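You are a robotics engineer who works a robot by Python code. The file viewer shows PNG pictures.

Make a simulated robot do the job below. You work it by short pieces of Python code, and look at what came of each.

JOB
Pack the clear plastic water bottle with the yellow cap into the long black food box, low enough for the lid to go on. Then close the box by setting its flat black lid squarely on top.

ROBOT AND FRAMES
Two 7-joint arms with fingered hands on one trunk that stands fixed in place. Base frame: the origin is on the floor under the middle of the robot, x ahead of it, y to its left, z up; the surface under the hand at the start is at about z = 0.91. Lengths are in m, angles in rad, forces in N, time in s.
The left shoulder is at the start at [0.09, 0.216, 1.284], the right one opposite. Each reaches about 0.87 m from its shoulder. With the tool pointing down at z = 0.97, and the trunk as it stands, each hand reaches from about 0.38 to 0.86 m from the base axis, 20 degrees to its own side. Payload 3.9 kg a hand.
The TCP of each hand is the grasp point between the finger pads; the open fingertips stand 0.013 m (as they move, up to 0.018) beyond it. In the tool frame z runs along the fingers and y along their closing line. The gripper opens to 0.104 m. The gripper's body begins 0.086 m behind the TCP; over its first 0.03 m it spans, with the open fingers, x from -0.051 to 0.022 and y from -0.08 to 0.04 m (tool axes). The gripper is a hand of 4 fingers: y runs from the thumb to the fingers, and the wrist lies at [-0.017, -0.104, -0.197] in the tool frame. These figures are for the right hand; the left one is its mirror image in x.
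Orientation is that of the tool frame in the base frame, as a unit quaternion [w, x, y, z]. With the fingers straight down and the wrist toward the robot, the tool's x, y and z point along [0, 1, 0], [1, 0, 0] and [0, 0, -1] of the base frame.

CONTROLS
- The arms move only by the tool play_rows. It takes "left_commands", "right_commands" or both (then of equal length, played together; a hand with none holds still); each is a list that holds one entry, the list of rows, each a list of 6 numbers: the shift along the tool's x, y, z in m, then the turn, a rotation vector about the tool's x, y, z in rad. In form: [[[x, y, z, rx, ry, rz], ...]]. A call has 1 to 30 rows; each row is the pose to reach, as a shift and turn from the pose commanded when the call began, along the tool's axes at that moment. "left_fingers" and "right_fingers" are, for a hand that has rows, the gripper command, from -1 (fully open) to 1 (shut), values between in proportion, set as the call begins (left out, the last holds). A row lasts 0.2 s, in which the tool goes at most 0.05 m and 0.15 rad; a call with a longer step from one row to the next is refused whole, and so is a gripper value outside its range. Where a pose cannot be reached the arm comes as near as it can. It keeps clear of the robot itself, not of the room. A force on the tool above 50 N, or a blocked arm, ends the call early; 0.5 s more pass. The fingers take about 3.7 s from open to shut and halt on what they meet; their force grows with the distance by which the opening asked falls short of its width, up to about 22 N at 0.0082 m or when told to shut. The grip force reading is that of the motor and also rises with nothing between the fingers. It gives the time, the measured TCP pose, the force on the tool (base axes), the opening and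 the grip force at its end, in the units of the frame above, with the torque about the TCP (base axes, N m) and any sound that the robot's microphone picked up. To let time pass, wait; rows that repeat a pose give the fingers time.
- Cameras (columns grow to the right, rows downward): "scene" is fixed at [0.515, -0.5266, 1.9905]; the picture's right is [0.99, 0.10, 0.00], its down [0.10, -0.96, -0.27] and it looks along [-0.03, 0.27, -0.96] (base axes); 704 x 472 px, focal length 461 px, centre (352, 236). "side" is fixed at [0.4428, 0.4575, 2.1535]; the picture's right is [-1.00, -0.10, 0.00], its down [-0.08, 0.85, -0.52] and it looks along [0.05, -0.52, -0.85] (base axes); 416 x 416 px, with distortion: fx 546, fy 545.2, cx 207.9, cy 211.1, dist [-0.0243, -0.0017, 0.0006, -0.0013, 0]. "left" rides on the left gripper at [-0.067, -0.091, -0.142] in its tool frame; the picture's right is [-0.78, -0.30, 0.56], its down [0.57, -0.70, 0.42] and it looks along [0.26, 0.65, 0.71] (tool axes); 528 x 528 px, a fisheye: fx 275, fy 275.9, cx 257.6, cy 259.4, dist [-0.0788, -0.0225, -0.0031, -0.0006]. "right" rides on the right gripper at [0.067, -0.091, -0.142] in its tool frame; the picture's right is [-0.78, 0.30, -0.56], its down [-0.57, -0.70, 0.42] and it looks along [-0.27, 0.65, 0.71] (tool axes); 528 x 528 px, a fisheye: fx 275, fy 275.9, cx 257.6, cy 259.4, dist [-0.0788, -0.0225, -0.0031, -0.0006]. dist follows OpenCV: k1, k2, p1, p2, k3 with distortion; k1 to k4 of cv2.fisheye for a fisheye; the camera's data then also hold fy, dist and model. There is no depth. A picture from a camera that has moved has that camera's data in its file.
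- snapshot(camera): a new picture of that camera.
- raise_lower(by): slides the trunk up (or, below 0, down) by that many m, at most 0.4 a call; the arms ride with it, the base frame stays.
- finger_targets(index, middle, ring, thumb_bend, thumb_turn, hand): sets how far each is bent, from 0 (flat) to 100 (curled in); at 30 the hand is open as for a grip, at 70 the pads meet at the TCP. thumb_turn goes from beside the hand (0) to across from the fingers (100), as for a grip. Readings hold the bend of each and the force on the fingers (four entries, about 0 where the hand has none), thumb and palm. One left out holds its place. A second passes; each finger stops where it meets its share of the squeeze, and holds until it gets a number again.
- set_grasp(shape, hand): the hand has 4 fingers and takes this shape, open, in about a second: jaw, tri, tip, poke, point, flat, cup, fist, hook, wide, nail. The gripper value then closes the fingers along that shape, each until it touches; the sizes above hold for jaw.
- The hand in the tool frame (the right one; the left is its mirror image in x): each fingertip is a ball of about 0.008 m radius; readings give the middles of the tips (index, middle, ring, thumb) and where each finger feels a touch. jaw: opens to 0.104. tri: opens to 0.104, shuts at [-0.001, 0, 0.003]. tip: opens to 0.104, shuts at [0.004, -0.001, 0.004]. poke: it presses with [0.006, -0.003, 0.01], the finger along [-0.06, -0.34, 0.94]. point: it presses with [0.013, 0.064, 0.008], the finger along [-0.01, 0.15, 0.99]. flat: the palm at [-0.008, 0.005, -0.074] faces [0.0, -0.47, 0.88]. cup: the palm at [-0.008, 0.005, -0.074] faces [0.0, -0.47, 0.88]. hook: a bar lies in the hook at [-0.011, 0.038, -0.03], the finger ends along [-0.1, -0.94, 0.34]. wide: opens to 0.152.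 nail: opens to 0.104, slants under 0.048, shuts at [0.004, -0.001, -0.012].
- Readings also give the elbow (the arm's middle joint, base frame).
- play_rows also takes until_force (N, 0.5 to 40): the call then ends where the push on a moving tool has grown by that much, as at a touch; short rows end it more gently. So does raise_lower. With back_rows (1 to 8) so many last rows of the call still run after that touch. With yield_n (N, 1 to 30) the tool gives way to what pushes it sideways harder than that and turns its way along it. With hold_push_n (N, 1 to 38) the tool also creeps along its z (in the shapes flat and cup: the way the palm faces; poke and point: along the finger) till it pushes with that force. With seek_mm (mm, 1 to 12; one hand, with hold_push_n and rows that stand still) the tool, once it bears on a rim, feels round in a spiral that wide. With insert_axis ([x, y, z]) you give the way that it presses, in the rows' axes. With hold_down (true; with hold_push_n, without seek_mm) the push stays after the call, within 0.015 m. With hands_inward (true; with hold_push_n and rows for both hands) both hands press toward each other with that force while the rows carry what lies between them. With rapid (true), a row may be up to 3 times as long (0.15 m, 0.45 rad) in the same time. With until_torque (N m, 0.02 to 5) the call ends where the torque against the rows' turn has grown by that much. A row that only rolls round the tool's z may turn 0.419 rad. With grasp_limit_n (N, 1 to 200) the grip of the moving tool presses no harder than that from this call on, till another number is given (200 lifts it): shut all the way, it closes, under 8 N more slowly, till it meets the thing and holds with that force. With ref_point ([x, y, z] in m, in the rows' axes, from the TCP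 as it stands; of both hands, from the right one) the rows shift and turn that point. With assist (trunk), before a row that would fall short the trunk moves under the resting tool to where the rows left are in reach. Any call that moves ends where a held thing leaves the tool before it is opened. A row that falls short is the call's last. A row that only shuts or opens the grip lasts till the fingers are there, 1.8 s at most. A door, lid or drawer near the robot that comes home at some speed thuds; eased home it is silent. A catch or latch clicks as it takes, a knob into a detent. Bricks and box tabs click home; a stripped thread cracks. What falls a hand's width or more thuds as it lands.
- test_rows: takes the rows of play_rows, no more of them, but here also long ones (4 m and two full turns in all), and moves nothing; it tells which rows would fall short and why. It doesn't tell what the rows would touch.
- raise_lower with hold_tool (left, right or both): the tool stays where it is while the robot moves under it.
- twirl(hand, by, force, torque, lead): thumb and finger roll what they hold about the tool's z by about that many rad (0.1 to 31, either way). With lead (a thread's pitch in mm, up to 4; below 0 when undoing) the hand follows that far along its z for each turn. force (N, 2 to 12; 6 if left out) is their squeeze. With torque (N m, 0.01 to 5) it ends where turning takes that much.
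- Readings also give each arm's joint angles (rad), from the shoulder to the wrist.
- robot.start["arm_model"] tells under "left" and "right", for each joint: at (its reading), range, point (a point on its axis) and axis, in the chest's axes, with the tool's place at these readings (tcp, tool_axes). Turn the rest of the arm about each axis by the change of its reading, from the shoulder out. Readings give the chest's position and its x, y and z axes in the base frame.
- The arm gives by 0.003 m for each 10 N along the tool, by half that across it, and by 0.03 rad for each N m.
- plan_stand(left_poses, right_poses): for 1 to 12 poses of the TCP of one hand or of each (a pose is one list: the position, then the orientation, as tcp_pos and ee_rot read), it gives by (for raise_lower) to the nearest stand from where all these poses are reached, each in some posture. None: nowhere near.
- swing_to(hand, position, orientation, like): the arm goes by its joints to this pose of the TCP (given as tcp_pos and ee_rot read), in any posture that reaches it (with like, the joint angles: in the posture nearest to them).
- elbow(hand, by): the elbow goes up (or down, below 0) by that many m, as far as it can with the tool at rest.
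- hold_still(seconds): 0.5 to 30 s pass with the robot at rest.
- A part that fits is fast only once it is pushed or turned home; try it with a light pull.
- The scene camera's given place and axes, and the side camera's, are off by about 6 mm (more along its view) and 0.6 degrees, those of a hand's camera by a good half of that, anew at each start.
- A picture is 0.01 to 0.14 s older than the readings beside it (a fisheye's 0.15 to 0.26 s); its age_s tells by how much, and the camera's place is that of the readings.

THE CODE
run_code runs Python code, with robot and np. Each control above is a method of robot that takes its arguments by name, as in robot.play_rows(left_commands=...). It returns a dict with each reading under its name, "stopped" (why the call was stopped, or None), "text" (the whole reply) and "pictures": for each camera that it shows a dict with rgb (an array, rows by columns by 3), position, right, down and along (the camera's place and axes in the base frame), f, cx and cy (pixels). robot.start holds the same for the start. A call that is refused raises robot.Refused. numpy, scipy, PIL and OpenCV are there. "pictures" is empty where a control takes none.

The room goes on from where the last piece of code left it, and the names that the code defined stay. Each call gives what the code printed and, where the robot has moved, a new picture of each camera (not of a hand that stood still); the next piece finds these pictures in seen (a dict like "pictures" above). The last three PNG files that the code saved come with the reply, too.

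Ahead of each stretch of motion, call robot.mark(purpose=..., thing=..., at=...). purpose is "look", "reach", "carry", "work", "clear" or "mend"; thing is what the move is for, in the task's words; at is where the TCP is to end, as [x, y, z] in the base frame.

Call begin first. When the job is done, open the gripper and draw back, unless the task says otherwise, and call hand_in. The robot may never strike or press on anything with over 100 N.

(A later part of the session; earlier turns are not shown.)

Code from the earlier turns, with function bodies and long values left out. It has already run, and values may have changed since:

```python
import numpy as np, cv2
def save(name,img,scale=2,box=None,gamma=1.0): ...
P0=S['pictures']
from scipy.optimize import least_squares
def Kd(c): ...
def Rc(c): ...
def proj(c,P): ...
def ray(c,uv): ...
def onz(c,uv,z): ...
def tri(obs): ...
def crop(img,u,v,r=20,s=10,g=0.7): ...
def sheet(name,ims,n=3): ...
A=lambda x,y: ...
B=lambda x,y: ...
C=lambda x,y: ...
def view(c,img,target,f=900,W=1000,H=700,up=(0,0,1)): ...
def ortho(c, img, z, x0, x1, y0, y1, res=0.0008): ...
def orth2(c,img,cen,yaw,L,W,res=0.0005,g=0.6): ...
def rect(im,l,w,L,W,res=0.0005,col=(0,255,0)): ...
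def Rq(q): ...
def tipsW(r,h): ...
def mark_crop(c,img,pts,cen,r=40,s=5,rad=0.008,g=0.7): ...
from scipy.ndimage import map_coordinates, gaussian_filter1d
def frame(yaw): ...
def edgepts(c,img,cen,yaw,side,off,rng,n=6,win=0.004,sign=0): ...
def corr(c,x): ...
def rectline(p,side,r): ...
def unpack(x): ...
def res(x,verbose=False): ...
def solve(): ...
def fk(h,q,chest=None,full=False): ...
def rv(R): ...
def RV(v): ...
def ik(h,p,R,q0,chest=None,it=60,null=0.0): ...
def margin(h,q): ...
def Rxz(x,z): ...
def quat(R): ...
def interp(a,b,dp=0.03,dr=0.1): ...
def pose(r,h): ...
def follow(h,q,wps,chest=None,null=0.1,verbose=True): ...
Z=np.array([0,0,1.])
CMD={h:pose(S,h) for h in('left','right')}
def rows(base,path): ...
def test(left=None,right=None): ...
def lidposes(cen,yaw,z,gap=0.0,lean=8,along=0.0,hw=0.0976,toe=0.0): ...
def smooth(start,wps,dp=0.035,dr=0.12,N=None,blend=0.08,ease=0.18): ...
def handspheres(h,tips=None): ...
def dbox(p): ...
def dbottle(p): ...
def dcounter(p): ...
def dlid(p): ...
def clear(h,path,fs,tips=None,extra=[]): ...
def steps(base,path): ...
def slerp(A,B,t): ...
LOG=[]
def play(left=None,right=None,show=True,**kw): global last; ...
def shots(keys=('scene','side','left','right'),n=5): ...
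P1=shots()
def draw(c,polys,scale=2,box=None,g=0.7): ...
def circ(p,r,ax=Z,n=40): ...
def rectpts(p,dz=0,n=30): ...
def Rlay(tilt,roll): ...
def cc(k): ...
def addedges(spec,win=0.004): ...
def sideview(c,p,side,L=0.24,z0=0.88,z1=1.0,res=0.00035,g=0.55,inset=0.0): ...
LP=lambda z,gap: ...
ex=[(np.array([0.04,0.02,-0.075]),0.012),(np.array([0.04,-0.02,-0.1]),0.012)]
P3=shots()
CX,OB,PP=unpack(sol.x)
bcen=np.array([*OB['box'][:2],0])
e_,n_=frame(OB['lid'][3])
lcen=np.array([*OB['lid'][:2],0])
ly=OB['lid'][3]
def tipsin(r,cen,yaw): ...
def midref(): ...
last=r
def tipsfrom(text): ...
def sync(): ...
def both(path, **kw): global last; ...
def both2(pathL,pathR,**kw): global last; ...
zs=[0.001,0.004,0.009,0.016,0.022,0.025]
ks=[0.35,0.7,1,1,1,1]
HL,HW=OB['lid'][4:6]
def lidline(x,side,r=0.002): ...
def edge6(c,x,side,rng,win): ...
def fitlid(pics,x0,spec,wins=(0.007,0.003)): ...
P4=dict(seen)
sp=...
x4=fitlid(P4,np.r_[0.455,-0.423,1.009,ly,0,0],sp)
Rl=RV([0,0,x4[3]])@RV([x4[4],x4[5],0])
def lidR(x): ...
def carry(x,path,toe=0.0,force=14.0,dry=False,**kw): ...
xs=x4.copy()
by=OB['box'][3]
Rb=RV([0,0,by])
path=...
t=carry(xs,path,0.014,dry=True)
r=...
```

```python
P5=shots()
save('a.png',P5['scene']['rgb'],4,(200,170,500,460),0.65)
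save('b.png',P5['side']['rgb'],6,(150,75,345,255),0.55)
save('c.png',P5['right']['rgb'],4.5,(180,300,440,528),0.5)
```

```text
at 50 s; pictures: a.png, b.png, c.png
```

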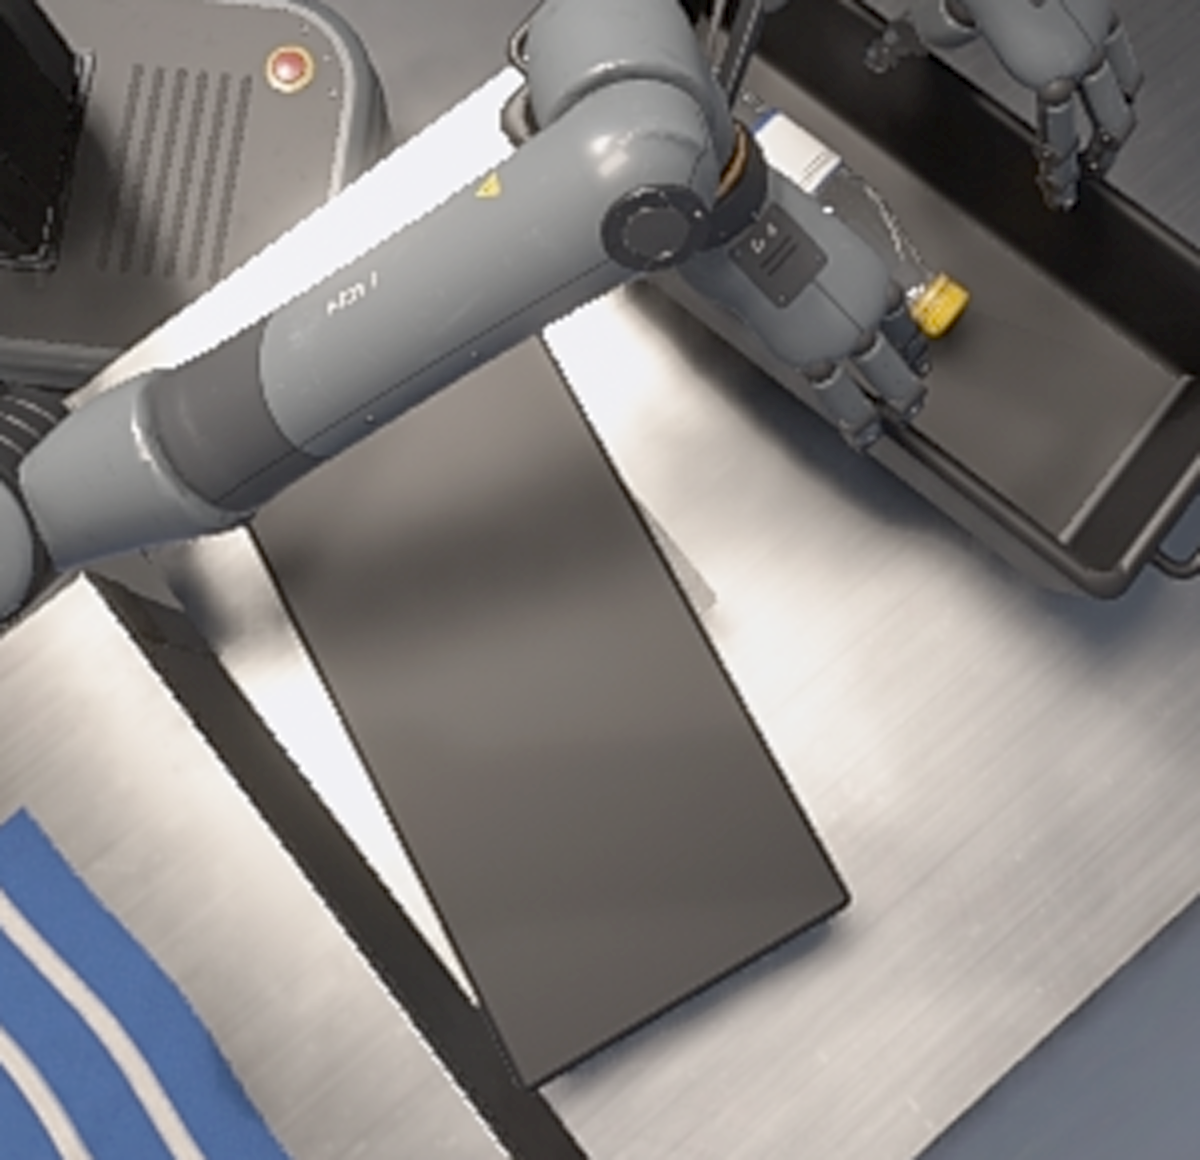

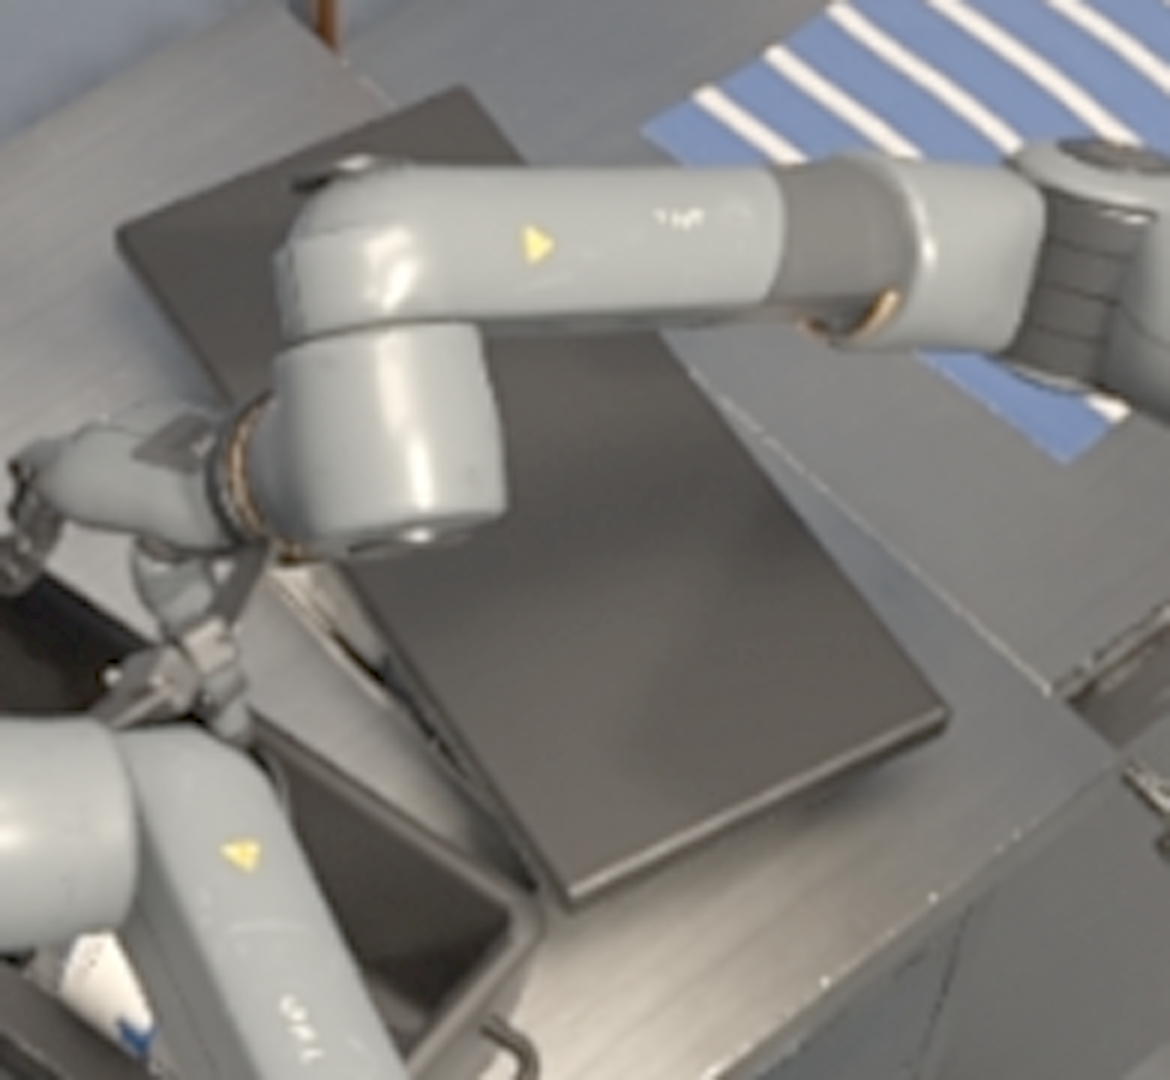

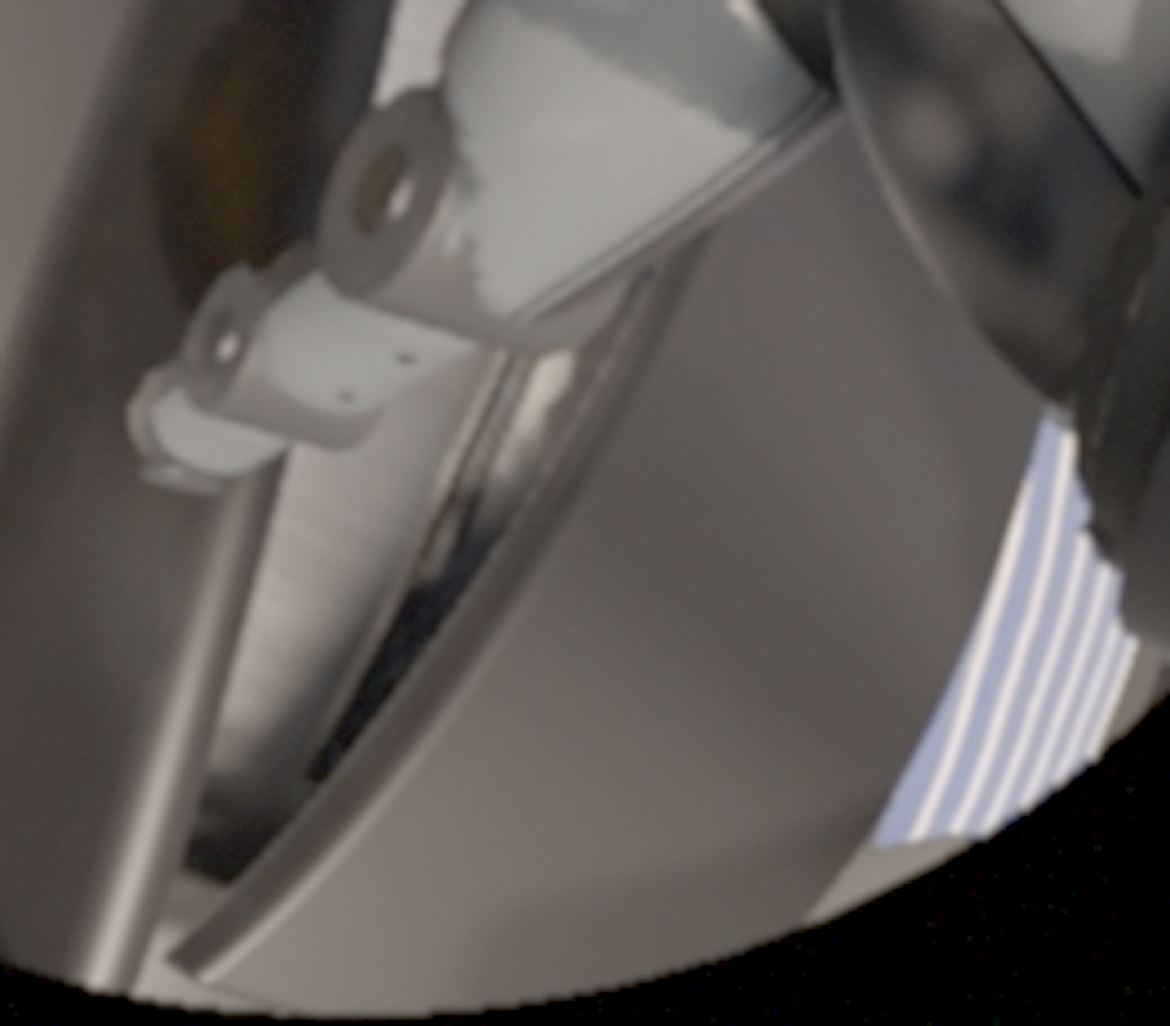

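```python
cs5={k:corr(P5[k],CX[k]) for k in P5}
fl=onz(cs5['scene'],(200+851/4-.4,170+903/4-.4),0.968);fr=onz(cs5['scene'],(200+528/4-.4,170+1092/4-.4),0.968)
nl=onz(cs5['side'],(150+572/6-.4,75+897/6-.4),0.968);nr=onz(cs5['side'],(150+950/6-.4,75+712/6-.4),0.968)
print(fl,fr,nl,nr);d=fl+fr-nl-nr
x5=fitlid(P5,np.r_[(fl+fr+nl+nr)/4,np.arctan2(d[1],d[0]),0,0],[('scene','far',(-.085,.085)),('scene','L',(-.12,.2)),('scene','R',(-.08,.14)),('side','far',(-.08,-.05)),('side','far',(.03,.085)),('side','R',(-.2,-.05))],(0.004,0.003))
def fitbox(pics,spec,p0):
    cs={k:corr(pics[k],CX[k]) for k in pics};p=np.array(p0)
    for win in(0.006,0.003):
        ob=[(k,s,ray(cs[k],q)) for k,s,rng in spec for q in edgepts(cs[k],cs[k]['rgb'],p[:3]-[0,0,.004],p[3],s,p[4] if s in('far','near') else p[5],rng,2,win,sign=1)[0]]
        def f(x):
            pp=p.copy();pp[[0,1,3]]=x;r=[]
            for k,s,d in ob:
                q,T,N=rectline(pp,s,0.005);m=np.cross(d,T);m/=np.linalg.norm(m);m*=np.sign(m@N);r.append(((cs[k]['position']-q)@m-0.005)*1000)
            return np.array(r)
        x=least_squares(f,p[[0,1,3]],loss='soft_l1',x_scale=0.01).x;p[[0,1,3]]=x
    print(f(x).round(1),'box',p[:2],np.degrees(p[3]));return p
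b5=fitbox(P5,[('scene','L',(.12,.19)),('scene','far',(.055,.08)),('scene','far',(-.085,-.068)),('scene','near',(.055,.08)),('side','R',(.13,.19)),('side','far',(-.085,-.06)),('side','R',(-.18,-.1))],OB['box'])
print(OB['box'][:2],np.degrees(OB['box'][3]))
im,_=view(cs5['left'],P5['left']['rgb'],pose(last,'right')[0]+0.03*Z,f=1000,W=700,H=700)
im2,_=view(cs5['right'],P5['right']['rgb'],pose(last,'left')[0]+0.03*Z,f=1000,W=700,H=700)
save('a.png',np.hstack([im,im2]),1,None,0.5)
sheet('b.png',[crop(P3['left']['rgb'],225,235,40,8,0.45),crop(P3['left']['rgb'],270,375,40,8,0.45),crop(P0['left']['rgb'],225,235,40,8,0.45),crop(P1['left']['rgb'],270,375,40,8,0.6)],2)
```

```text
[ 0.6583 -0.5778  0.968 ] [ 0.5015 -0.6847  0.968 ] [ 0.4194 -0.2293  0.968 ] [ 0.2624 -0.3368  0.968 ]
{'scene far': [0.0, 0.0, 0.0, 0.0], 'scene L': [-0.2, 0.2, 0.2, -0.0, -0.0], 'scene R': [0.2, -0.2, -0.2, 0.2, 0.2], 'side far': [-0.0, -0.0], 'side R': [0.1, -0.1, -0.1]}
lid [ 0.4602 -0.4569  0.9683] yaw,roll,pitch deg [-55.6136   0.1744   0.0919]
[-0.1  0.   0.3  0.3  0.1  0.3  0.1  0.1 -0.1 -0.1 -0.6 -0.4  0.1 -0. ] box [ 0.6512 -0.225 ] -33.41818737806656
[ 0.65   -0.2271] -33.89316405043479
at 50 s; pictures: a.png, b.png
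```

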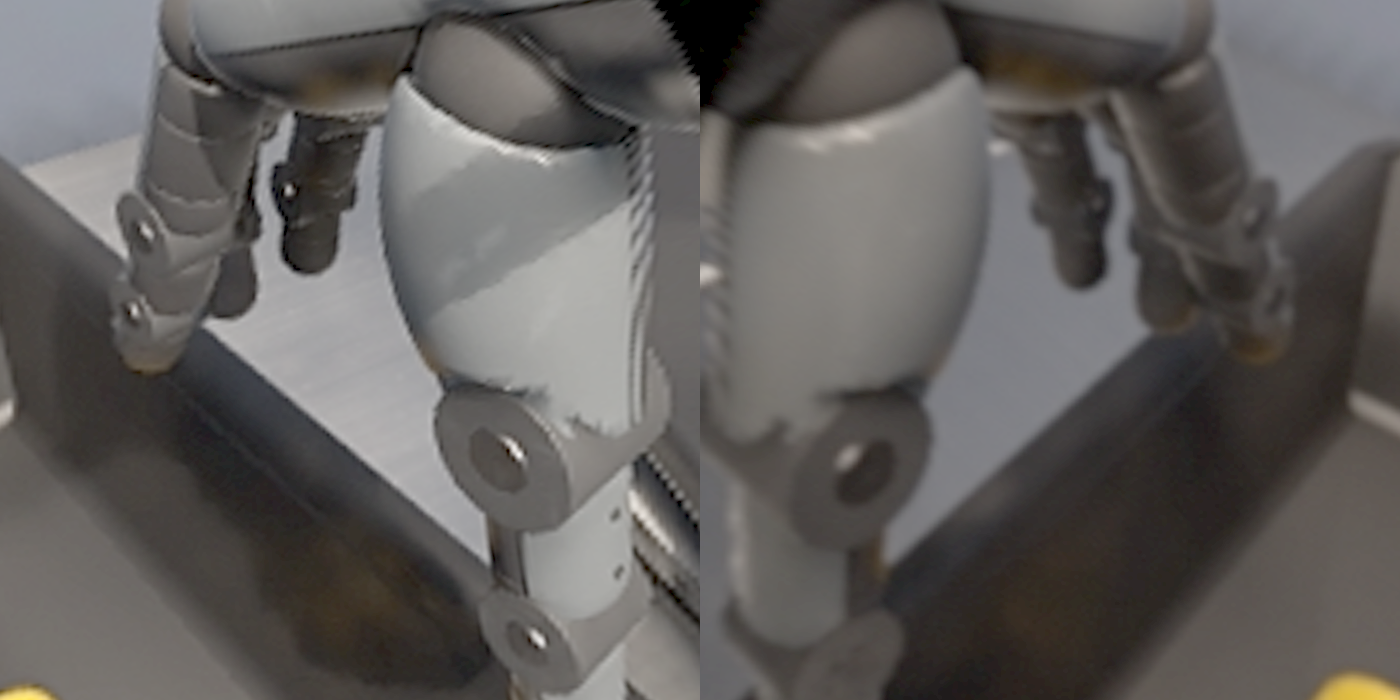

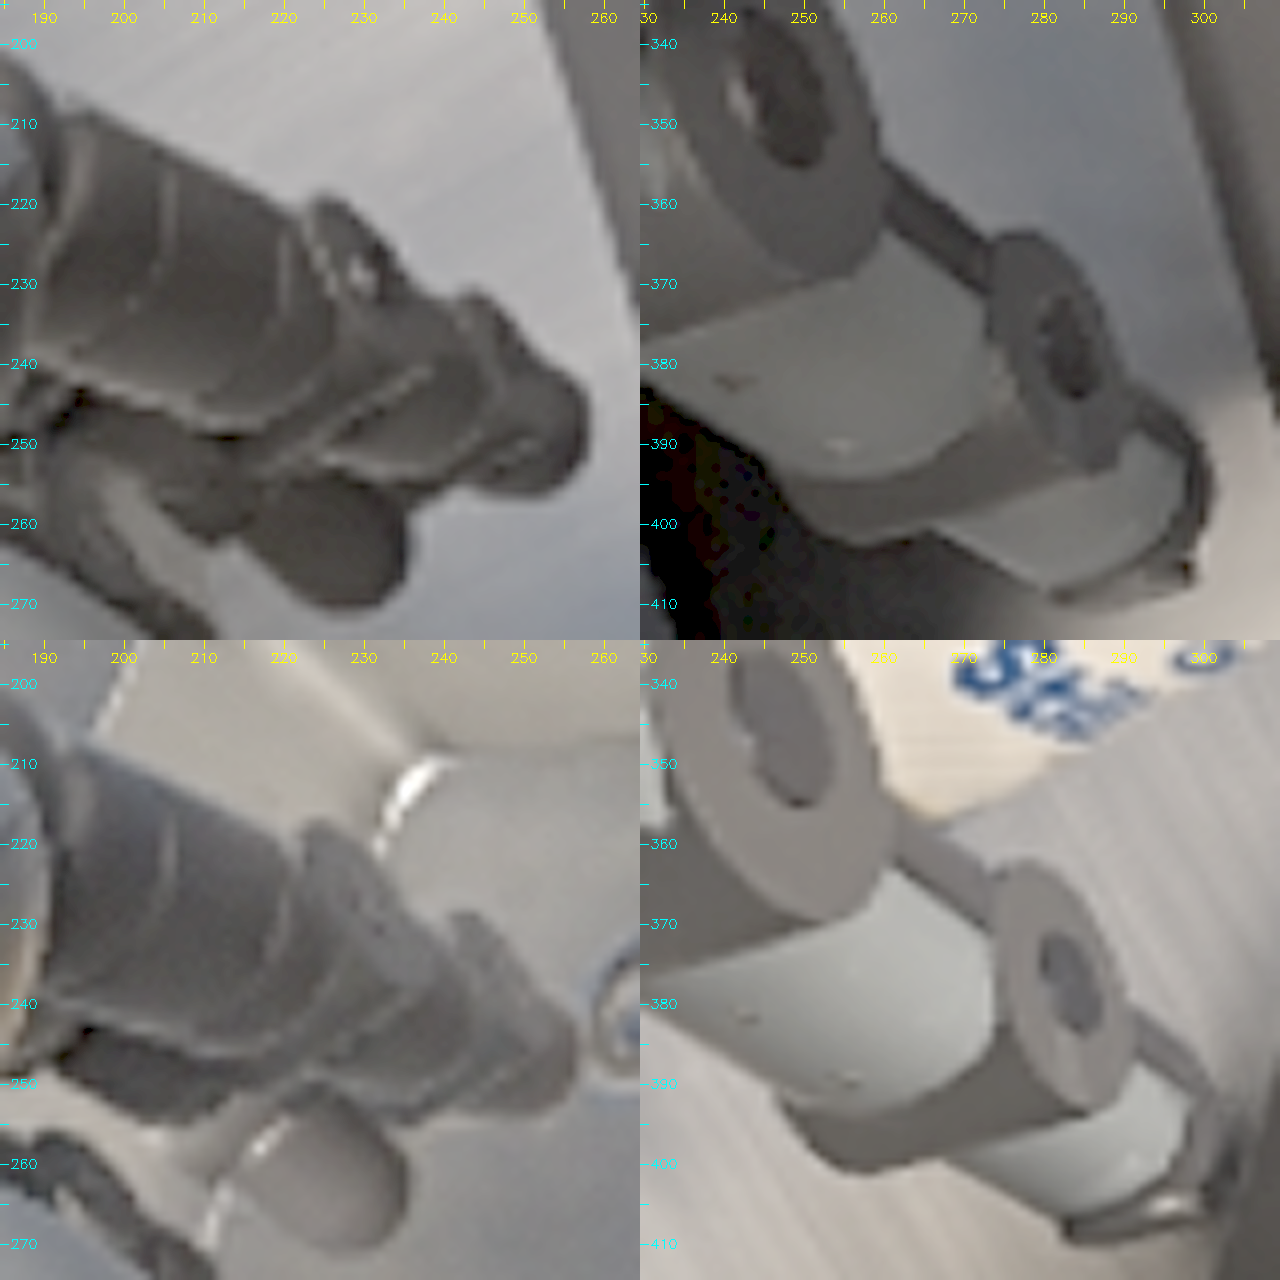

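```python
u,v=frame(b5[3]);bcen=np.array([*b5[:2],0]);by=b5[3];Rb=RV([0,0,by])
ec=frame(np.radians(-45))[0]
def dcounter(p): return np.hypot(max(0,0.38-p@ec),max(0,p[2]-0.912))
ly=x5[3];e_,n_=frame(ly);lcen=np.array([*x5[:2],0])
def cradle(cen,yaw,zb,gap=0.0,lean=24,along=0.0,toe=0.0,upf=0.008):
    e,n=frame(yaw);out={}
    for h,s in(('left',1),('right',-1)):
        pts=np.array([[-s*(0.0115+0.0067),0.058,0.003-upf],[-s*0.0065,-0.059,0.001-upf]])
        R=RV(-s*e*np.radians(lean))@Rxz(n,-Z)
        d=R@(pts[0]-pts[1]);d/=np.linalg.norm(d);ax=np.cross(d,e);R=RV(ax/np.linalg.norm(ax)*np.arcsin(np.linalg.norm(ax)))@R
        R=RV(s*Z*toe)@R
        mid=np.array([cen[0],cen[1],zb])+s*n*(HW+gap)+along*e
        out[h]=(mid-R@pts.mean(0),R)
    return out
sync()
for lean in(18,22,26,30):
    seq=[cradle(lcen,ly,1.07,0.012,lean),cradle(lcen,ly,0.952,0.01,lean),cradle(lcen,ly,0.952,-0.006,lean),cradle(lcen,ly,1.07,-0.006,lean),cradle(bcen,by,1.07,-0.006,lean),cradle(bcen,by,1.025,-0.006,lean)]
    print(lean);clear('left',[s['left'] for s in seq],[dbox,dcounter],None,ex)
    follow('left',last['left_joint angles'],[s['left'] for s in seq[:3]]+[seq[4]['left']])
    test([s['left'] for s in seq],[s['right'] for s in seq])
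```

```text
left cmd-meas [ 0.1 -2.7  1.3] [ 0.0135 -0.0136  0.0103] cmd-tracked [-0.0002  0.0009 -0.0004]
right cmd-meas [-0.7 -0.6  1.8] [-0.0074  0.0088 -0.0109] cmd-tracked [-0.0001  0.0005  0.0004]
18
left dbox [70, 4, 15, 86, 24, -11]
left dcounter [126, 8, 8, 126, 126, 81]
   q [ 1.84 -0.32 -1.57  0.43  2.09 -0.72  0.26] err 0.025 marg 0.06 elb [0.3  0.01 1.29] wr [ 0.54 -0.24  1.24]
   q [ 1.51 -0.31 -1.36  0.46  1.76 -0.65  0.13] err 0.055 marg 0.08 elb [0.31 0.04 1.22] wr [ 0.55 -0.2   1.13]
   q [ 1.5  -0.31 -1.35  0.46  1.74 -0.65  0.14] err 0.065 marg 0.09 elb [0.31 0.04 1.22] wr [ 0.55 -0.2   1.13]
   q [ 1.56  0.33 -1.42  0.99  1.59 -0.75  0.61] err 0.049 marg 0.09 elb [0.38 0.2  1.28] wr [ 0.65 -0.03  1.24]
  TEST: left hand would fall short: row 1, 2, 3, 4, 5 (row 1: the arm would meet the robot's body; short by 0.074 m and 0.105 rad; another posture of the arm reaches the last pose; with assist the robot looks for a place from which the rows are in reach)
left fingertips at the last pose, as now bent (base frame): [[0.753, -0.178, 1.016], [0.764, -0.16, 1.008], [0.775, -0.138, 1.004], [0.653, -0.112, 1.016]]
right fingertips at the last pose, as now bent (base frame): [[0.645, -0.334, 1.015], [0.636, -0.354, 1.008], [0.621, -0.373, 1.004], [0.549, -0.271, 1.016]]
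22
left dbox [71, -2, 7, 85, 22, -11]
left dcounter [122, 4, 4, 122, 122, 77]
   q [ 1.79 -0.31 -1.45  0.44  2.04 -0.75  0.23] err 0.023 marg 0.07 elb [0.3  0.02 1.28] wr [ 0.54 -0.23  1.24]
   q [ 1.55 -0.29 -1.51  0.48  1.94 -0.58  0.17] err 0.056 marg 0.10 elb [0.31 0.04 1.23] wr [ 0.55 -0.2   1.13]
   q [ 1.52 -0.29 -1.4   0.49  1.9  -0.64  0.1 ] err 0.060 marg 0.11 elb [0.31 0.04 1.22] wr [ 0.55 -0.2   1.13]
   q [ 1.54  0.33 -1.38  0.96  1.65 -0.75  0.55] err 0.040 marg 0.12 elb [0.38 0.2  1.27] wr [ 0.66 -0.02  1.24]
  TEST: left hand would fall short: row 1, 2, 3, 4, 5 (row 1: the arm would meet the robot's body; short by 0.077 m and 0.122 rad; another posture of the arm reaches the last pose; with assist the robot looks for a place from which the rows are in reach)
left fingertips at the last pose, as now bent (base frame): [[0.752, -0.179, 1.015], [0.763, -0.161, 1.006], [0.774, -0.14, 1.001], [0.653, -0.113, 1.015]]
right fingertips at the last pose, as now bent (base frame): [[0.646, -0.333, 1.015], [0.637, -0.353, 1.006], [0.622, -0.371, 1.001], [0.549, -0.271, 1.015]]
26
left dbox [69, -10, 0, 83, 20, -11]
left dcounter [119, 1, 1, 119, 119, 74]
   q [ 1.75 -0.23 -1.4   0.52  2.01 -0.73  0.26] err 0.035 marg 0.04 elb [0.32 0.04 1.28] wr [ 0.56 -0.21  1.24]
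   q [ 1.48 -0.22 -1.35  0.54  1.92 -0.65  0.07] err 0.066 marg 0.17 elb [0.33 0.06 1.22] wr [ 0.57 -0.18  1.12]
   q [ 1.48 -0.22 -1.34  0.54  1.89 -0.66  0.08] err 0.075 marg 0.18 elb [0.33 0.06 1.22] wr [ 0.57 -0.18  1.12]
   q [ 1.43  0.3  -1.17  0.93  1.53 -0.84  0.5 ] err 0.052 marg 0.12 elb [0.38 0.2  1.24] wr [ 0.66 -0.01  1.23]
  TEST: left hand would fall short: row 1, 2, 3, 4, 5 (row 1: the arm would meet the robot's body; short by 0.081 m and 0.157 rad; another posture of the arm reaches the last pose; with assist the robot looks for a place from which the rows are in reach)
left fingertips at the last pose, as now bent (base frame): [[0.752, -0.179, 1.015], [0.762, -0.162, 1.004], [0.773, -0.141, 0.997], [0.652, -0.114, 1.015]]
right fingertips at the last pose, as now bent (base frame): [[0.646, -0.332, 1.015], [0.637, -0.352, 1.004], [0.623, -0.37, 0.998], [0.55, -0.27, 1.015]]
30
left dbox [67, -18, -8, 81, 18, -11]
left dcounter [116, -1, -1, 116, 116, 71]
   q [ 1.73 -0.25 -1.38  0.51  2.07 -0.74  0.21] err 0.029 marg 0.15 elb [0.32 0.04 1.27] wr [ 0.56 -0.22  1.22]
   q [ 1.5  -0.24 -1.42  0.53  1.98 -0.6   0.12] err 0.059 marg 0.16 elb [0.32 0.06 1.22] wr [ 0.56 -0.18  1.12]
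   q [ 1.47 -0.23 -1.33  0.54  1.95 -0.65  0.06] err 0.065 marg 0.17 elb [0.32 0.06 1.21] wr [ 0.56 -0.18  1.11]
   q [ 1.4   0.28 -1.09  0.89  1.56 -0.85  0.45] err 0.046 marg 0.17 elb [0.38 0.2  1.24] wr [0.67 0.   1.22]
  TEST: left hand would fall short: row 1, 2, 3, 4, 5 (row 1: the arm would meet the robot's body; short by 0.084 m and 0.175 rad; another posture of the arm reaches the last pose; with assist the robot looks for a place from which the rows are in reach)
left fingertips at the last pose, as now bent (base frame): [[0.752, -0.18, 1.015], [0.761, -0.163, 1.003], [0.772, -0.143, 0.994], [0.652, -0.114, 1.015]]
right fingertips at the last pose, as now bent (base frame): [[0.646, -0.332, 1.015], [0.638, -0.351, 1.003], [0.624, -0.368, 0.994], [0.55, -0.269, 1.015]]
at 54 s; pictures: scene, side
```

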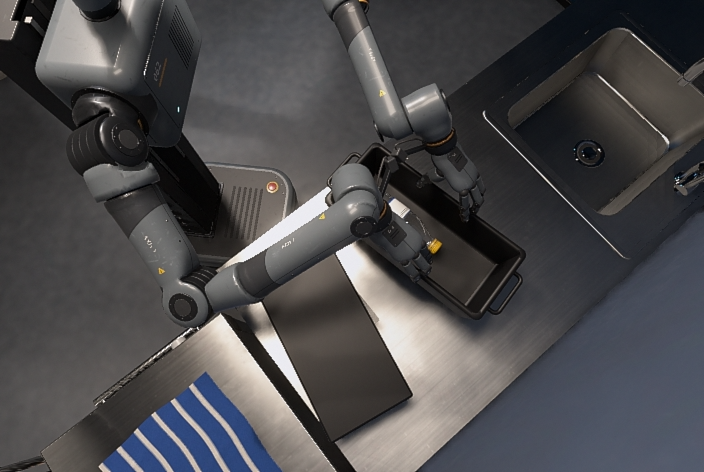

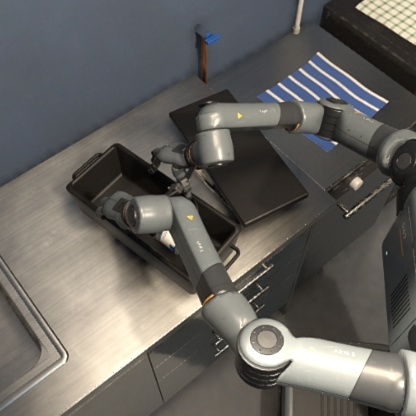

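```python
e0,n0=frame(OB['lid'][3]);l0=np.array([*OB['lid'][:2],0])
def old(p): return np.array([(p-l0)@e0,(p-l0)@n0,p[2]])
p,err=tri([(cs5['scene'],(200+717/4-.4,170+603/4-.4)),(cc('side1'),(155+266/7-.4,90+560/7-.4))]);print('stand far-left',old(p),err)
c4=corr(P4['side'],CX['side'])
for z in(0.912,0.93,0.951): print(z,'near-left outer',old(onz(c4,(155+545/7-.4,85+888/7-.4),z)),'inner',old(onz(c4,(155+540/7-.4,85+858/7-.4),z)),'far-left scene',old(onz(cs5['scene'],(378.8,320.3),z)))
print('counter right edge',old(onz(cs5['scene'],(200+350/4,170+835/4),0.912)),old(PP['cfar']),'lid now',old(x5[:3]))
# finger joints in the tool frame
_,vl=view(cs5['left'],P5['left']['rgb'],pose(last,'right')[0]+0.03*Z,f=1000,W=700,H=700)
TR=pose(last,'right')
def ontool(c,uv,T,x):
    d=T[1].T@ray(c,uv);o=T[1].T@(c['position']-T[0]);return o+d*(x-o[0])/d[0]
for nm,uv in(('idx MCP',(170,40)),('idx PIP',(143,230)),('idx DIP',(133,313))): print(nm,ontool(vl,uv,TR,0.022))
for nm,a1,a2 in(('th MCP',(505,452),(265.5,340.5)),('th IP',(530,637),(229.5,375.5))): print(nm,TR[1].T@(tri([(vl,a1),(cs5['right'],a2)])[0]-TR[0]))
def Rp(yaw,beta):
    e,n=frame(yaw);b=np.radians(beta);return Rxz(e,np.cos(b)*n-np.sin(b)*Z)
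def pinch(cen,yaw,z,depth,beta,along=0.009):
    e,n=frame(yaw);return (np.array([cen[0],cen[1],z])-(HW-depth)*n+along*e,Rp(yaw,beta))
W=[(CMD['right'][0]-0.06*v+0.01*Z,CMD['right'][1]),pinch(lcen,ly,1.06,-0.03,35),pinch(lcen,ly,0.961,-0.03,22),pinch(lcen,ly,0.961,0.03,22),pinch(lcen,ly,1.0,0.03,-10),pinch(lcen,ly,1.07,0.03,-25),pinch(bcen-0.055*v,by,1.07,0.03,-25),pinch(bcen-0.055*v,by,1.033,0.03,-25),pinch(bcen-0.055*v,by,1.033,-0.03,0),pinch(bcen,by,1.033,-0.012,10)]
follow('right',last['right_joint angles'],W)
Lw=(CMD['left'][0]+0.2*v-0.12*u+0.1*Z,CMD['left'][1])
test([Lw]*len(W),W)
sheet('a.png',[crop(P4['side']['rgb'],225,192,28,12,0.5),crop(P5['side']['rgb'],212,185,28,12,0.5)],2)
im,_=view(cs5['right'],P5['right']['rgb'],[0.49,-0.35,0.94],f=900,W=1200,H=600);save('b.png',im,1,None,0.5)
```

```text
stand far-left [0.0895 0.087  0.9083] [array([-1., -0.]), array([-0.8, -0.1])]
0.912 near-left outer [-0.0886  0.091   0.912 ] inner [-0.0772  0.0837  0.912 ] far-left scene [0.0909 0.0883 0.912 ]
0.93 near-left outer [-0.0964  0.0987  0.93  ] inner [-0.0853  0.0914  0.93  ] far-left scene [0.0913 0.0864 0.93  ]
0.951 near-left outer [-0.1056  0.1076  0.951 ] inner [-0.0946  0.1005  0.951 ] far-left scene [0.0918 0.0841 0.951 ]
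counter right edge [ 0.0608 -0.1503  0.912 ] [ 0.3614 -0.1423  0.9235] lid now [ 0.0286 -0.0173  0.9683]
idx MCP [ 0.022   0.0284 -0.0796]
idx PIP [ 0.022   0.0394 -0.0387]
idx DIP [ 0.022   0.0452 -0.015 ]
th MCP [ 0.0163 -0.0449 -0.0537]
th IP [ 0.0089 -0.0542 -0.0162]
   q [ 0.49  1.24 -0.26  1.88 -2.36  1.51 -1.98] err 0.000 marg 0.36 elb [ 0.19 -0.48  1.2 ] wr [ 0.47 -0.29  1.26]
   q [-0.71  1.09  0.87  1.73 -1.59  1.59 -0.97] err 0.000 marg 0.41 elb [-0.05 -0.48  1.18] wr [ 0.27 -0.58  1.26]
   q [-0.64  0.83  0.69  1.61 -1.6   1.37 -1.24] err 0.000 marg 0.46 elb [-0.07 -0.44  1.12] wr [ 0.23 -0.6   1.13]
   q [-0.53  0.88  0.58  1.65 -1.65  1.33 -1.1 ] err 0.000 marg 0.56 elb [-0.04 -0.45  1.11] wr [ 0.28 -0.57  1.13]
   q [-0.46  0.59  0.66  1.52 -1.3   1.31 -1.49] err 0.000 marg 0.62 elb [-0.04 -0.39  1.05] wr [ 0.23 -0.61  1.07]
   q [-0.42  0.53  0.72  1.55 -1.11  1.35 -1.51] err 0.000 marg 0.66 elb [-0.03 -0.38  1.04] wr [ 0.22 -0.61  1.08]
   q [ 0.11  0.67  0.2   1.29 -1.16  1.29 -1.51] err 0.000 marg 0.67 elb [ 0.13 -0.41  1.05] wr [ 0.45 -0.51  1.08]
   q [ 0.11  0.65  0.16  1.21 -1.14  1.28 -1.61] err 0.000 marg 0.72 elb [ 0.13 -0.4   1.04] wr [ 0.45 -0.51  1.04]
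   q [ 0.01  0.99  0.12  1.35 -1.26  1.3  -1.37] err 0.000 marg 0.71 elb [ 0.1  -0.47  1.11] wr [ 0.44 -0.54  1.14]
   q [ 0.21  1.06 -0.09  1.41 -1.41  1.24 -1.12] err 0.000 marg 0.74 elb [ 0.15 -0.47  1.13] wr [ 0.49 -0.46  1.17]
  TEST: every row is in reach
left fingertips at the last pose, as now bent (base frame): [[0.742, 0.022, 1.156], [0.754, 0.041, 1.152], [0.766, 0.063, 1.153], [0.644, 0.092, 1.152]]
right fingertips at the last pose, as now bent (base frame): [[0.606, -0.332, 0.979], [0.586, -0.321, 0.974], [0.564, -0.311, 0.974], [0.605, -0.312, 1.092]]
at 57 s; pictures: scene, side, a.png, b.png
```

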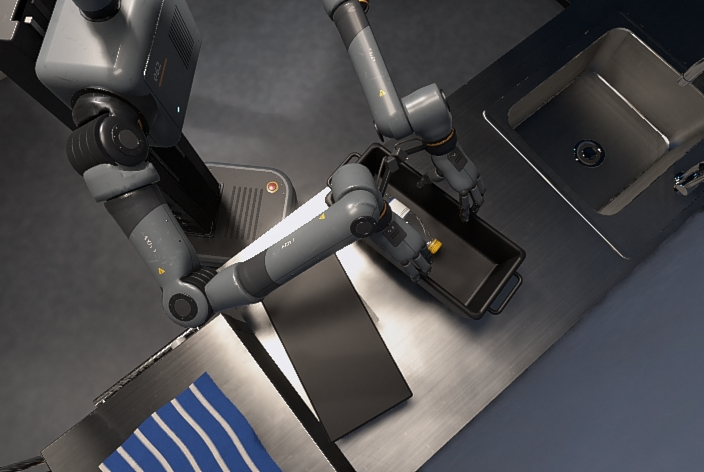

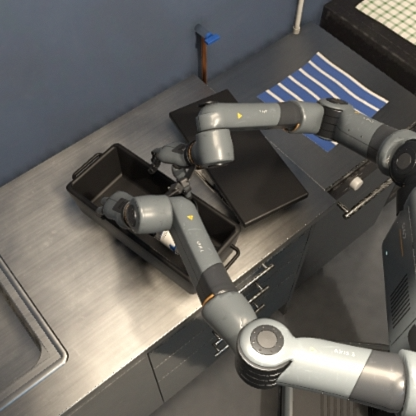

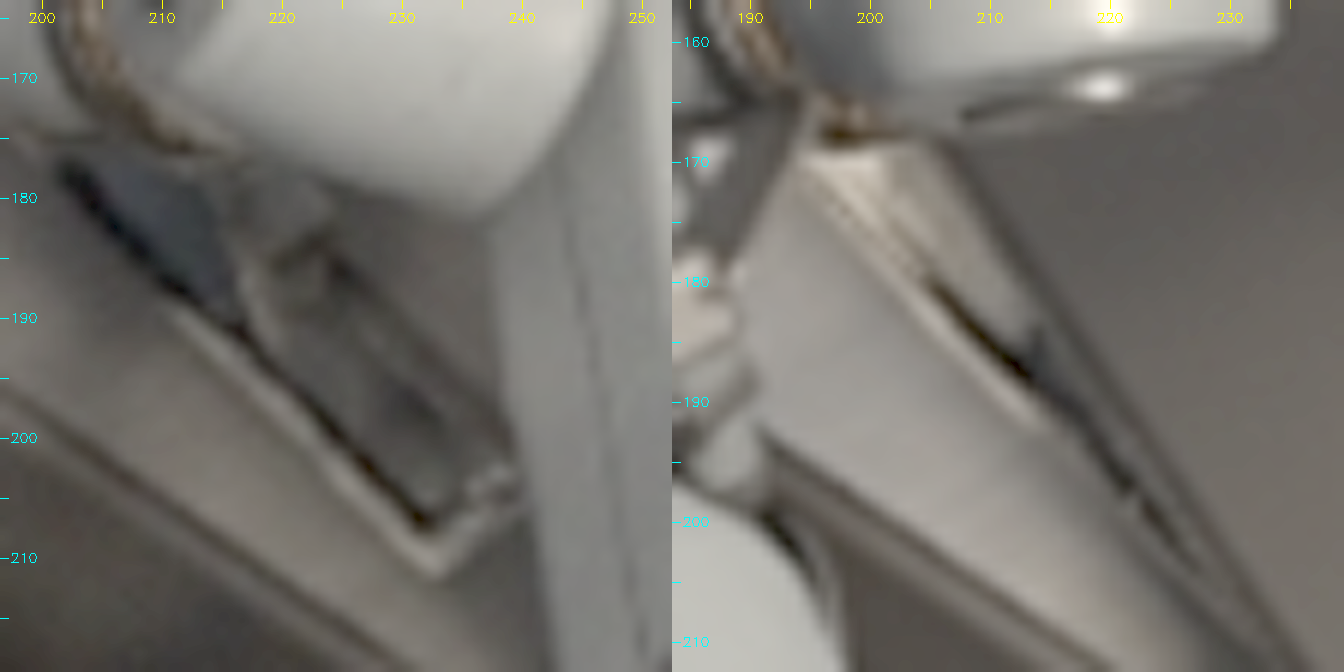

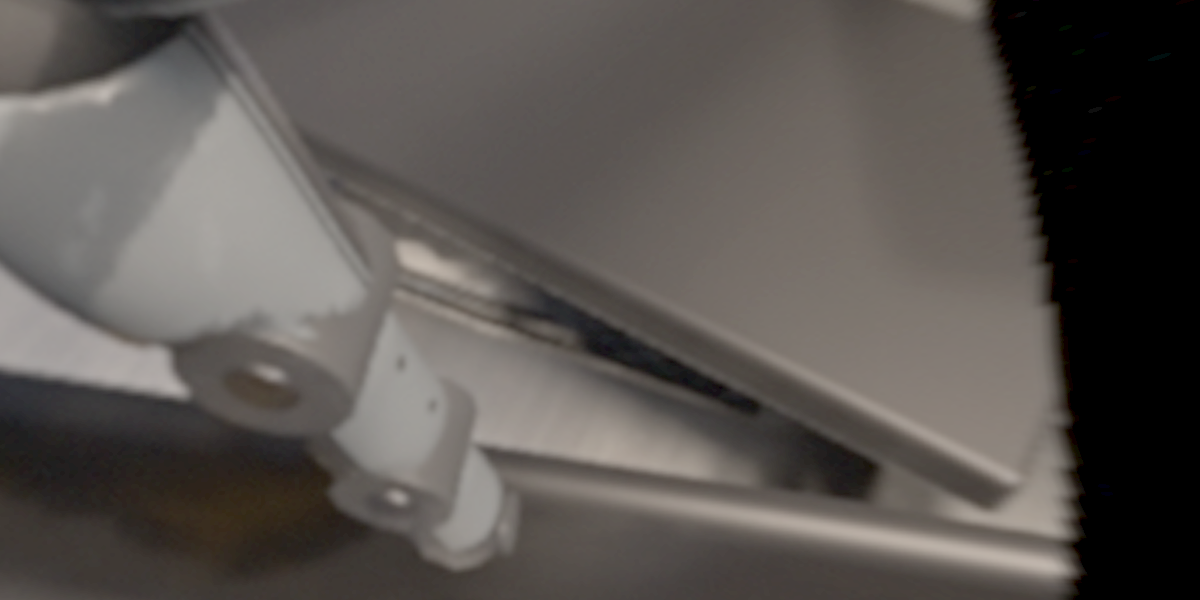

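```python
pre=pinch(lcen,ly,0.9635,-0.022,20)
Rs=CMD['right'][1]
mid1=(CMD['right'][0]-0.05*v+0.008*Z,slerp(Rs,pre[1],0.08))
mid2=(pinch(lcen,ly,1.06,-0.015,20)[0],slerp(Rs,pre[1],0.85))
pr=smooth(CMD['right'],[mid1,mid2,pinch(lcen,ly,0.99,-0.042,20),pinch(lcen,ly,0.9635,-0.036,20),pre],dp=0.03,dr=0.125,blend=0.05)
Lw=lidposes(bcen,by,1.06,0.02,lean=6,hw=HW)['left']
pl=smooth(CMD['left'],[Lw],N=8);pl+=[Lw]*(len(pr)-8)
tp=[[0.009,0.025,0.004],[-0.011,0.025,0.004],[-0.032,0.025,0],[0,-0.025,0.003]]
def rsph(tips=tp): return [(np.array(t),0.008) for t in tips]+[(np.array([x,0.046,-0.035]),0.01) for x in(0.011,-0.033)]+[(np.array([x,0.04,-0.011]),0.009) for x in(0.011,-0.033)]+[(np.array([x,0.033,-0.079]),0.012) for x in(0.011,-0.038)]
for f in(dbox,dlid,dcounter): print(f.__name__,[int(1000*min(f(p+R@c)-r for c,r in rsph(tp if i>10 else last['right_fingertips']))) for i,(p,R) in enumerate(pr)])
print(steps(CMD['right'],pr))
t=test(pl,pr)
if 'every row' in t['text']:
    robot.mark(purpose='mend',thing='flat black lid',at=pinch(lcen,ly,0.9635,0.03,20)[0].tolist())
    r=play(pl,pr,right_fingers=0.33)
```

```text
dbox [23, 25, 28, 38, 50, 64, 80, 97, 115, 134, 153, 185, 206, 228, 249, 271, 290, 300, 310, 313, 307, 301, 298]
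dlid [124, 118, 106, 90, 76, 68, 62, 56, 51, 46, 42, 57, 54, 52, 51, 56, 57, 43, 34, 34, 23, 16, 13]
dcounter [133, 135, 135, 134, 129, 123, 117, 111, 106, 101, 97, 112, 109, 107, 105, 104, 98, 75, 49, 26, 14, 9, 8]
(np.float64(0.029), np.float64(0.123), 23)
  TEST: every row is in reach
left fingertips at the last pose, as now bent (base frame): [[0.77, -0.154, 1.06], [0.781, -0.134, 1.057], [0.793, -0.112, 1.058], [0.67, -0.087, 1.06]]
right fingertips at the last pose, as now bent (base frame): [[0.362, -0.55, 0.912], [0.347, -0.532, 0.906], [0.331, -0.514, 0.907], [0.385, -0.52, 1.02]]
left err mm [ 0.4  0.5 -0.2] rad [-0.003 -0.003 -0.006]
right err mm [ 1.2 -0.2  1.7] rad [-0.    -0.002  0.002]
time_s: 63.9
left_tcp_pos: [0.7236, -0.1149, 1.0612]
left_ee_rot: [0.032, 0.857, 0.513, -0.043]
left_ft_force: [-0.6, -0.4, -0.6]
left_ft_torque: [0.0, 0.01, 0.01]
left_width: 0.0963
left_grip_force: 0.1
left_shape: jaw
left_bend: [30.0, 30.0, 30.0, 36.0, 97.0]
left_finger forces: [0.1, 0.0, 0.0, 0.1, 0.0, 0.0]
left_fingertips: [[-0.0122, 0.0586, 0.0029], [0.0109, 0.0602, 0.0041], [0.0354, 0.0598, 0.0002], [-0.0001, -0.0603, 0.0008]]
left_joint angles: [1.567, 0.335, -1.429, 1.009, 1.381, -0.826, 0.639]
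left_elbow: [0.3809, 0.1953, 1.2799]
right_tcp_pos: [0.3681, -0.5319, 0.9652]
right_ee_rot: [-0.508, 0.725, -0.381, 0.268]
right_ft_force: [0.0, 0.3, 0.1]
right_ft_torque: [0.04, -0.06, 0.01]
right_width: 0.0359
right_grip_force: 0.0
right_shape: jaw
right_bend: [57.0, 57.0, 56.0, 56.0, 100.0]
right_finger forces: [0.1, 0.1, 0.0, 0.1, 0.0, 0.0]
right_fingertips: [[0.0088, 0.0256, 0.0039], [-0.0111, 0.025, 0.0043], [-0.0317, 0.026, 0.0009], [-0.0002, -0.0252, 0.0017]]
right_joint angles: [-0.468, 0.646, 0.813, 1.637, -1.794, 1.564, -1.264]
right_elbow: [-0.0416, -0.408, 1.0668]
left joints allow a turn about the tool's z of: [0.524, -0.873]
right joints allow a turn about the tool's z of: [5.236, -1.396]
trunk travel left (down, up): [-0.715, 0.225]
chest position: [0.0007, 0.0001, 1.2616]
chest axes: [[1.0, 0.0001, -0.0002], [-0.0001, 1.0, 0.0003], [0.0002, -0.0003, 1.0]]
at 64 s; pictures: scene, right, left, side
```

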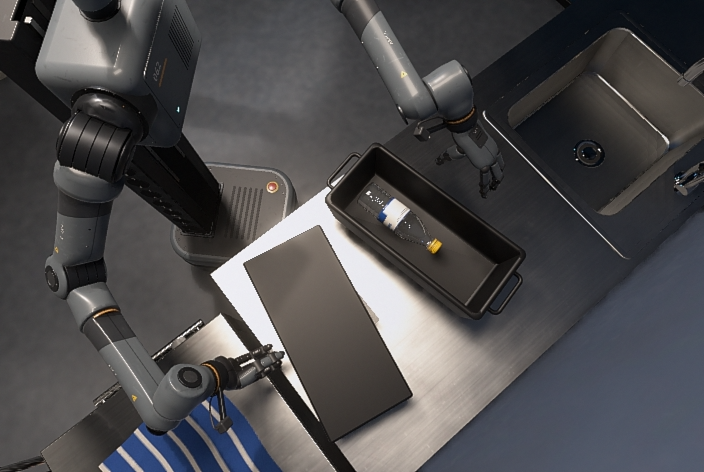

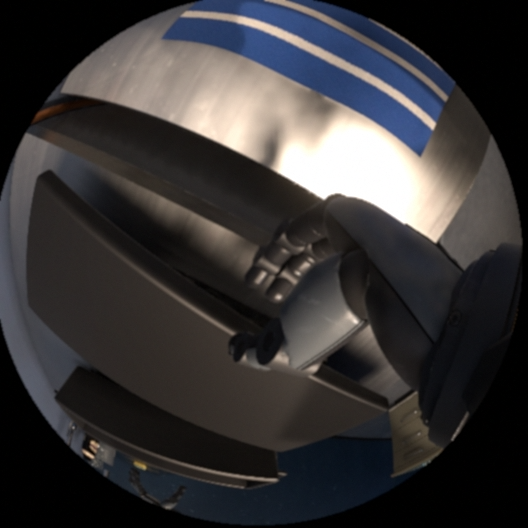

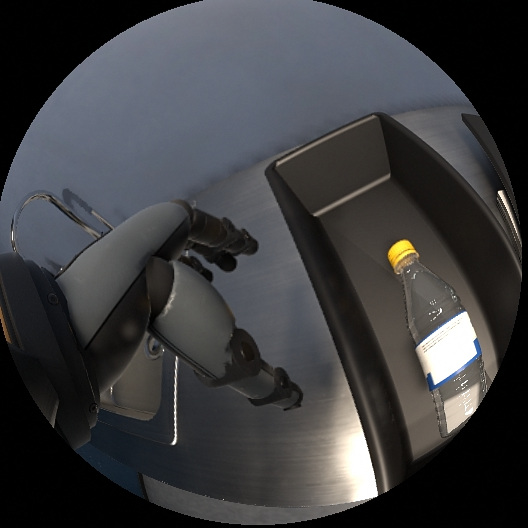

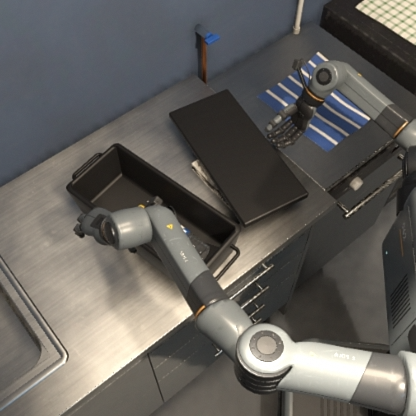

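```python
P6=shots();cs6={k:corr(P6[k],CX[k]) for k in P6}
l5=np.r_[x5[:4],HL,HW]
sheet('a.png',[sideview(cs6['right'],l5,'R',g=0.42),sideview(cs6['left'],l5,'L',g=0.5)],1)
im,vr=view(cs6['right'],P6['right']['rgb'],lcen-HW*n_+0.945*Z+0.03*e_,f=800,W=1300,H=700);save('b.png',im,1,None,0.42)
sheet('c.png',[crop(P6['side']['rgb'],207,180,28,12,0.6),crop(P6['left']['rgb'],500,205,28,12,0.6)],2)
b6=fitbox(P6,[('scene','L',(-.19,-.05)),('scene','L',(.05,.19)),('scene','far',(.055,.08)),('scene','far',(-.085,-.068)),('scene','near',(.055,.08)),('scene','near',(-.08,-.066)),('side','R',(.05,.19)),('side','far',(-.085,-.06)),('side','R',(-.18,-.1)),('left','L',(-.1,.18))],b5)
x6=fitlid(P6,x5,[('scene','far',(-.085,.085)),('scene','near',(-.085,.085)),('scene','L',(-.2,.2)),('scene','R',(-.2,-.06)),('scene','R',(.04,.14)),('side','far',(-.08,.08)),('side','R',(-.2,-.05)),('side','R',(.05,.2))],(0.003,))
tipsin(last,lcen,ly)
```

```text
[ 0.1 -0.1 -0.   0.   0.3  0.3 -0.   0.2  0.3  0.3 -0.4 -0.5  0.1 -0.1
 -0.7 -0.6  0.  -0.2 -0.2  0.1] box [ 0.6513 -0.2251] -33.36153578469564
{'scene far': [-0.2, -0.2, -0.2, -0.1], 'scene near': [-0.2, -0.3, -0.0, -0.1], 'scene L': [-0.2, -0.4, 0.4, 0.0, 0.0], 'scene R': [-0.3, -0.5, -0.2, 0.2, 0.2], 'side far': [-0.1, 0.0, 0.0, 0.2], 'side R': [0.2, 0.2, 0.5, -0.1, -0.2, -0.0]}
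lid [ 0.4604 -0.457   0.9678] yaw,roll,pitch deg [-55.6189  -0.2243   0.0097]
left index,thumb [-0.0758  0.4265  1.0602 -0.1869  0.3826  1.0598] F [0.1, 0.0, 0.0, 0.1, 0.0, 0.0] ft [-0.6, -0.4, -0.6]
right index,thumb [ 0.0187 -0.1234  0.9398  0.0096 -0.1082  0.9883] F [0.1, 0.1, 0.0, 0.1, 0.0, 0.0] ft [0.0, 0.3, 0.1]
at 73 s; pictures: a.png, b.png, c.png
```

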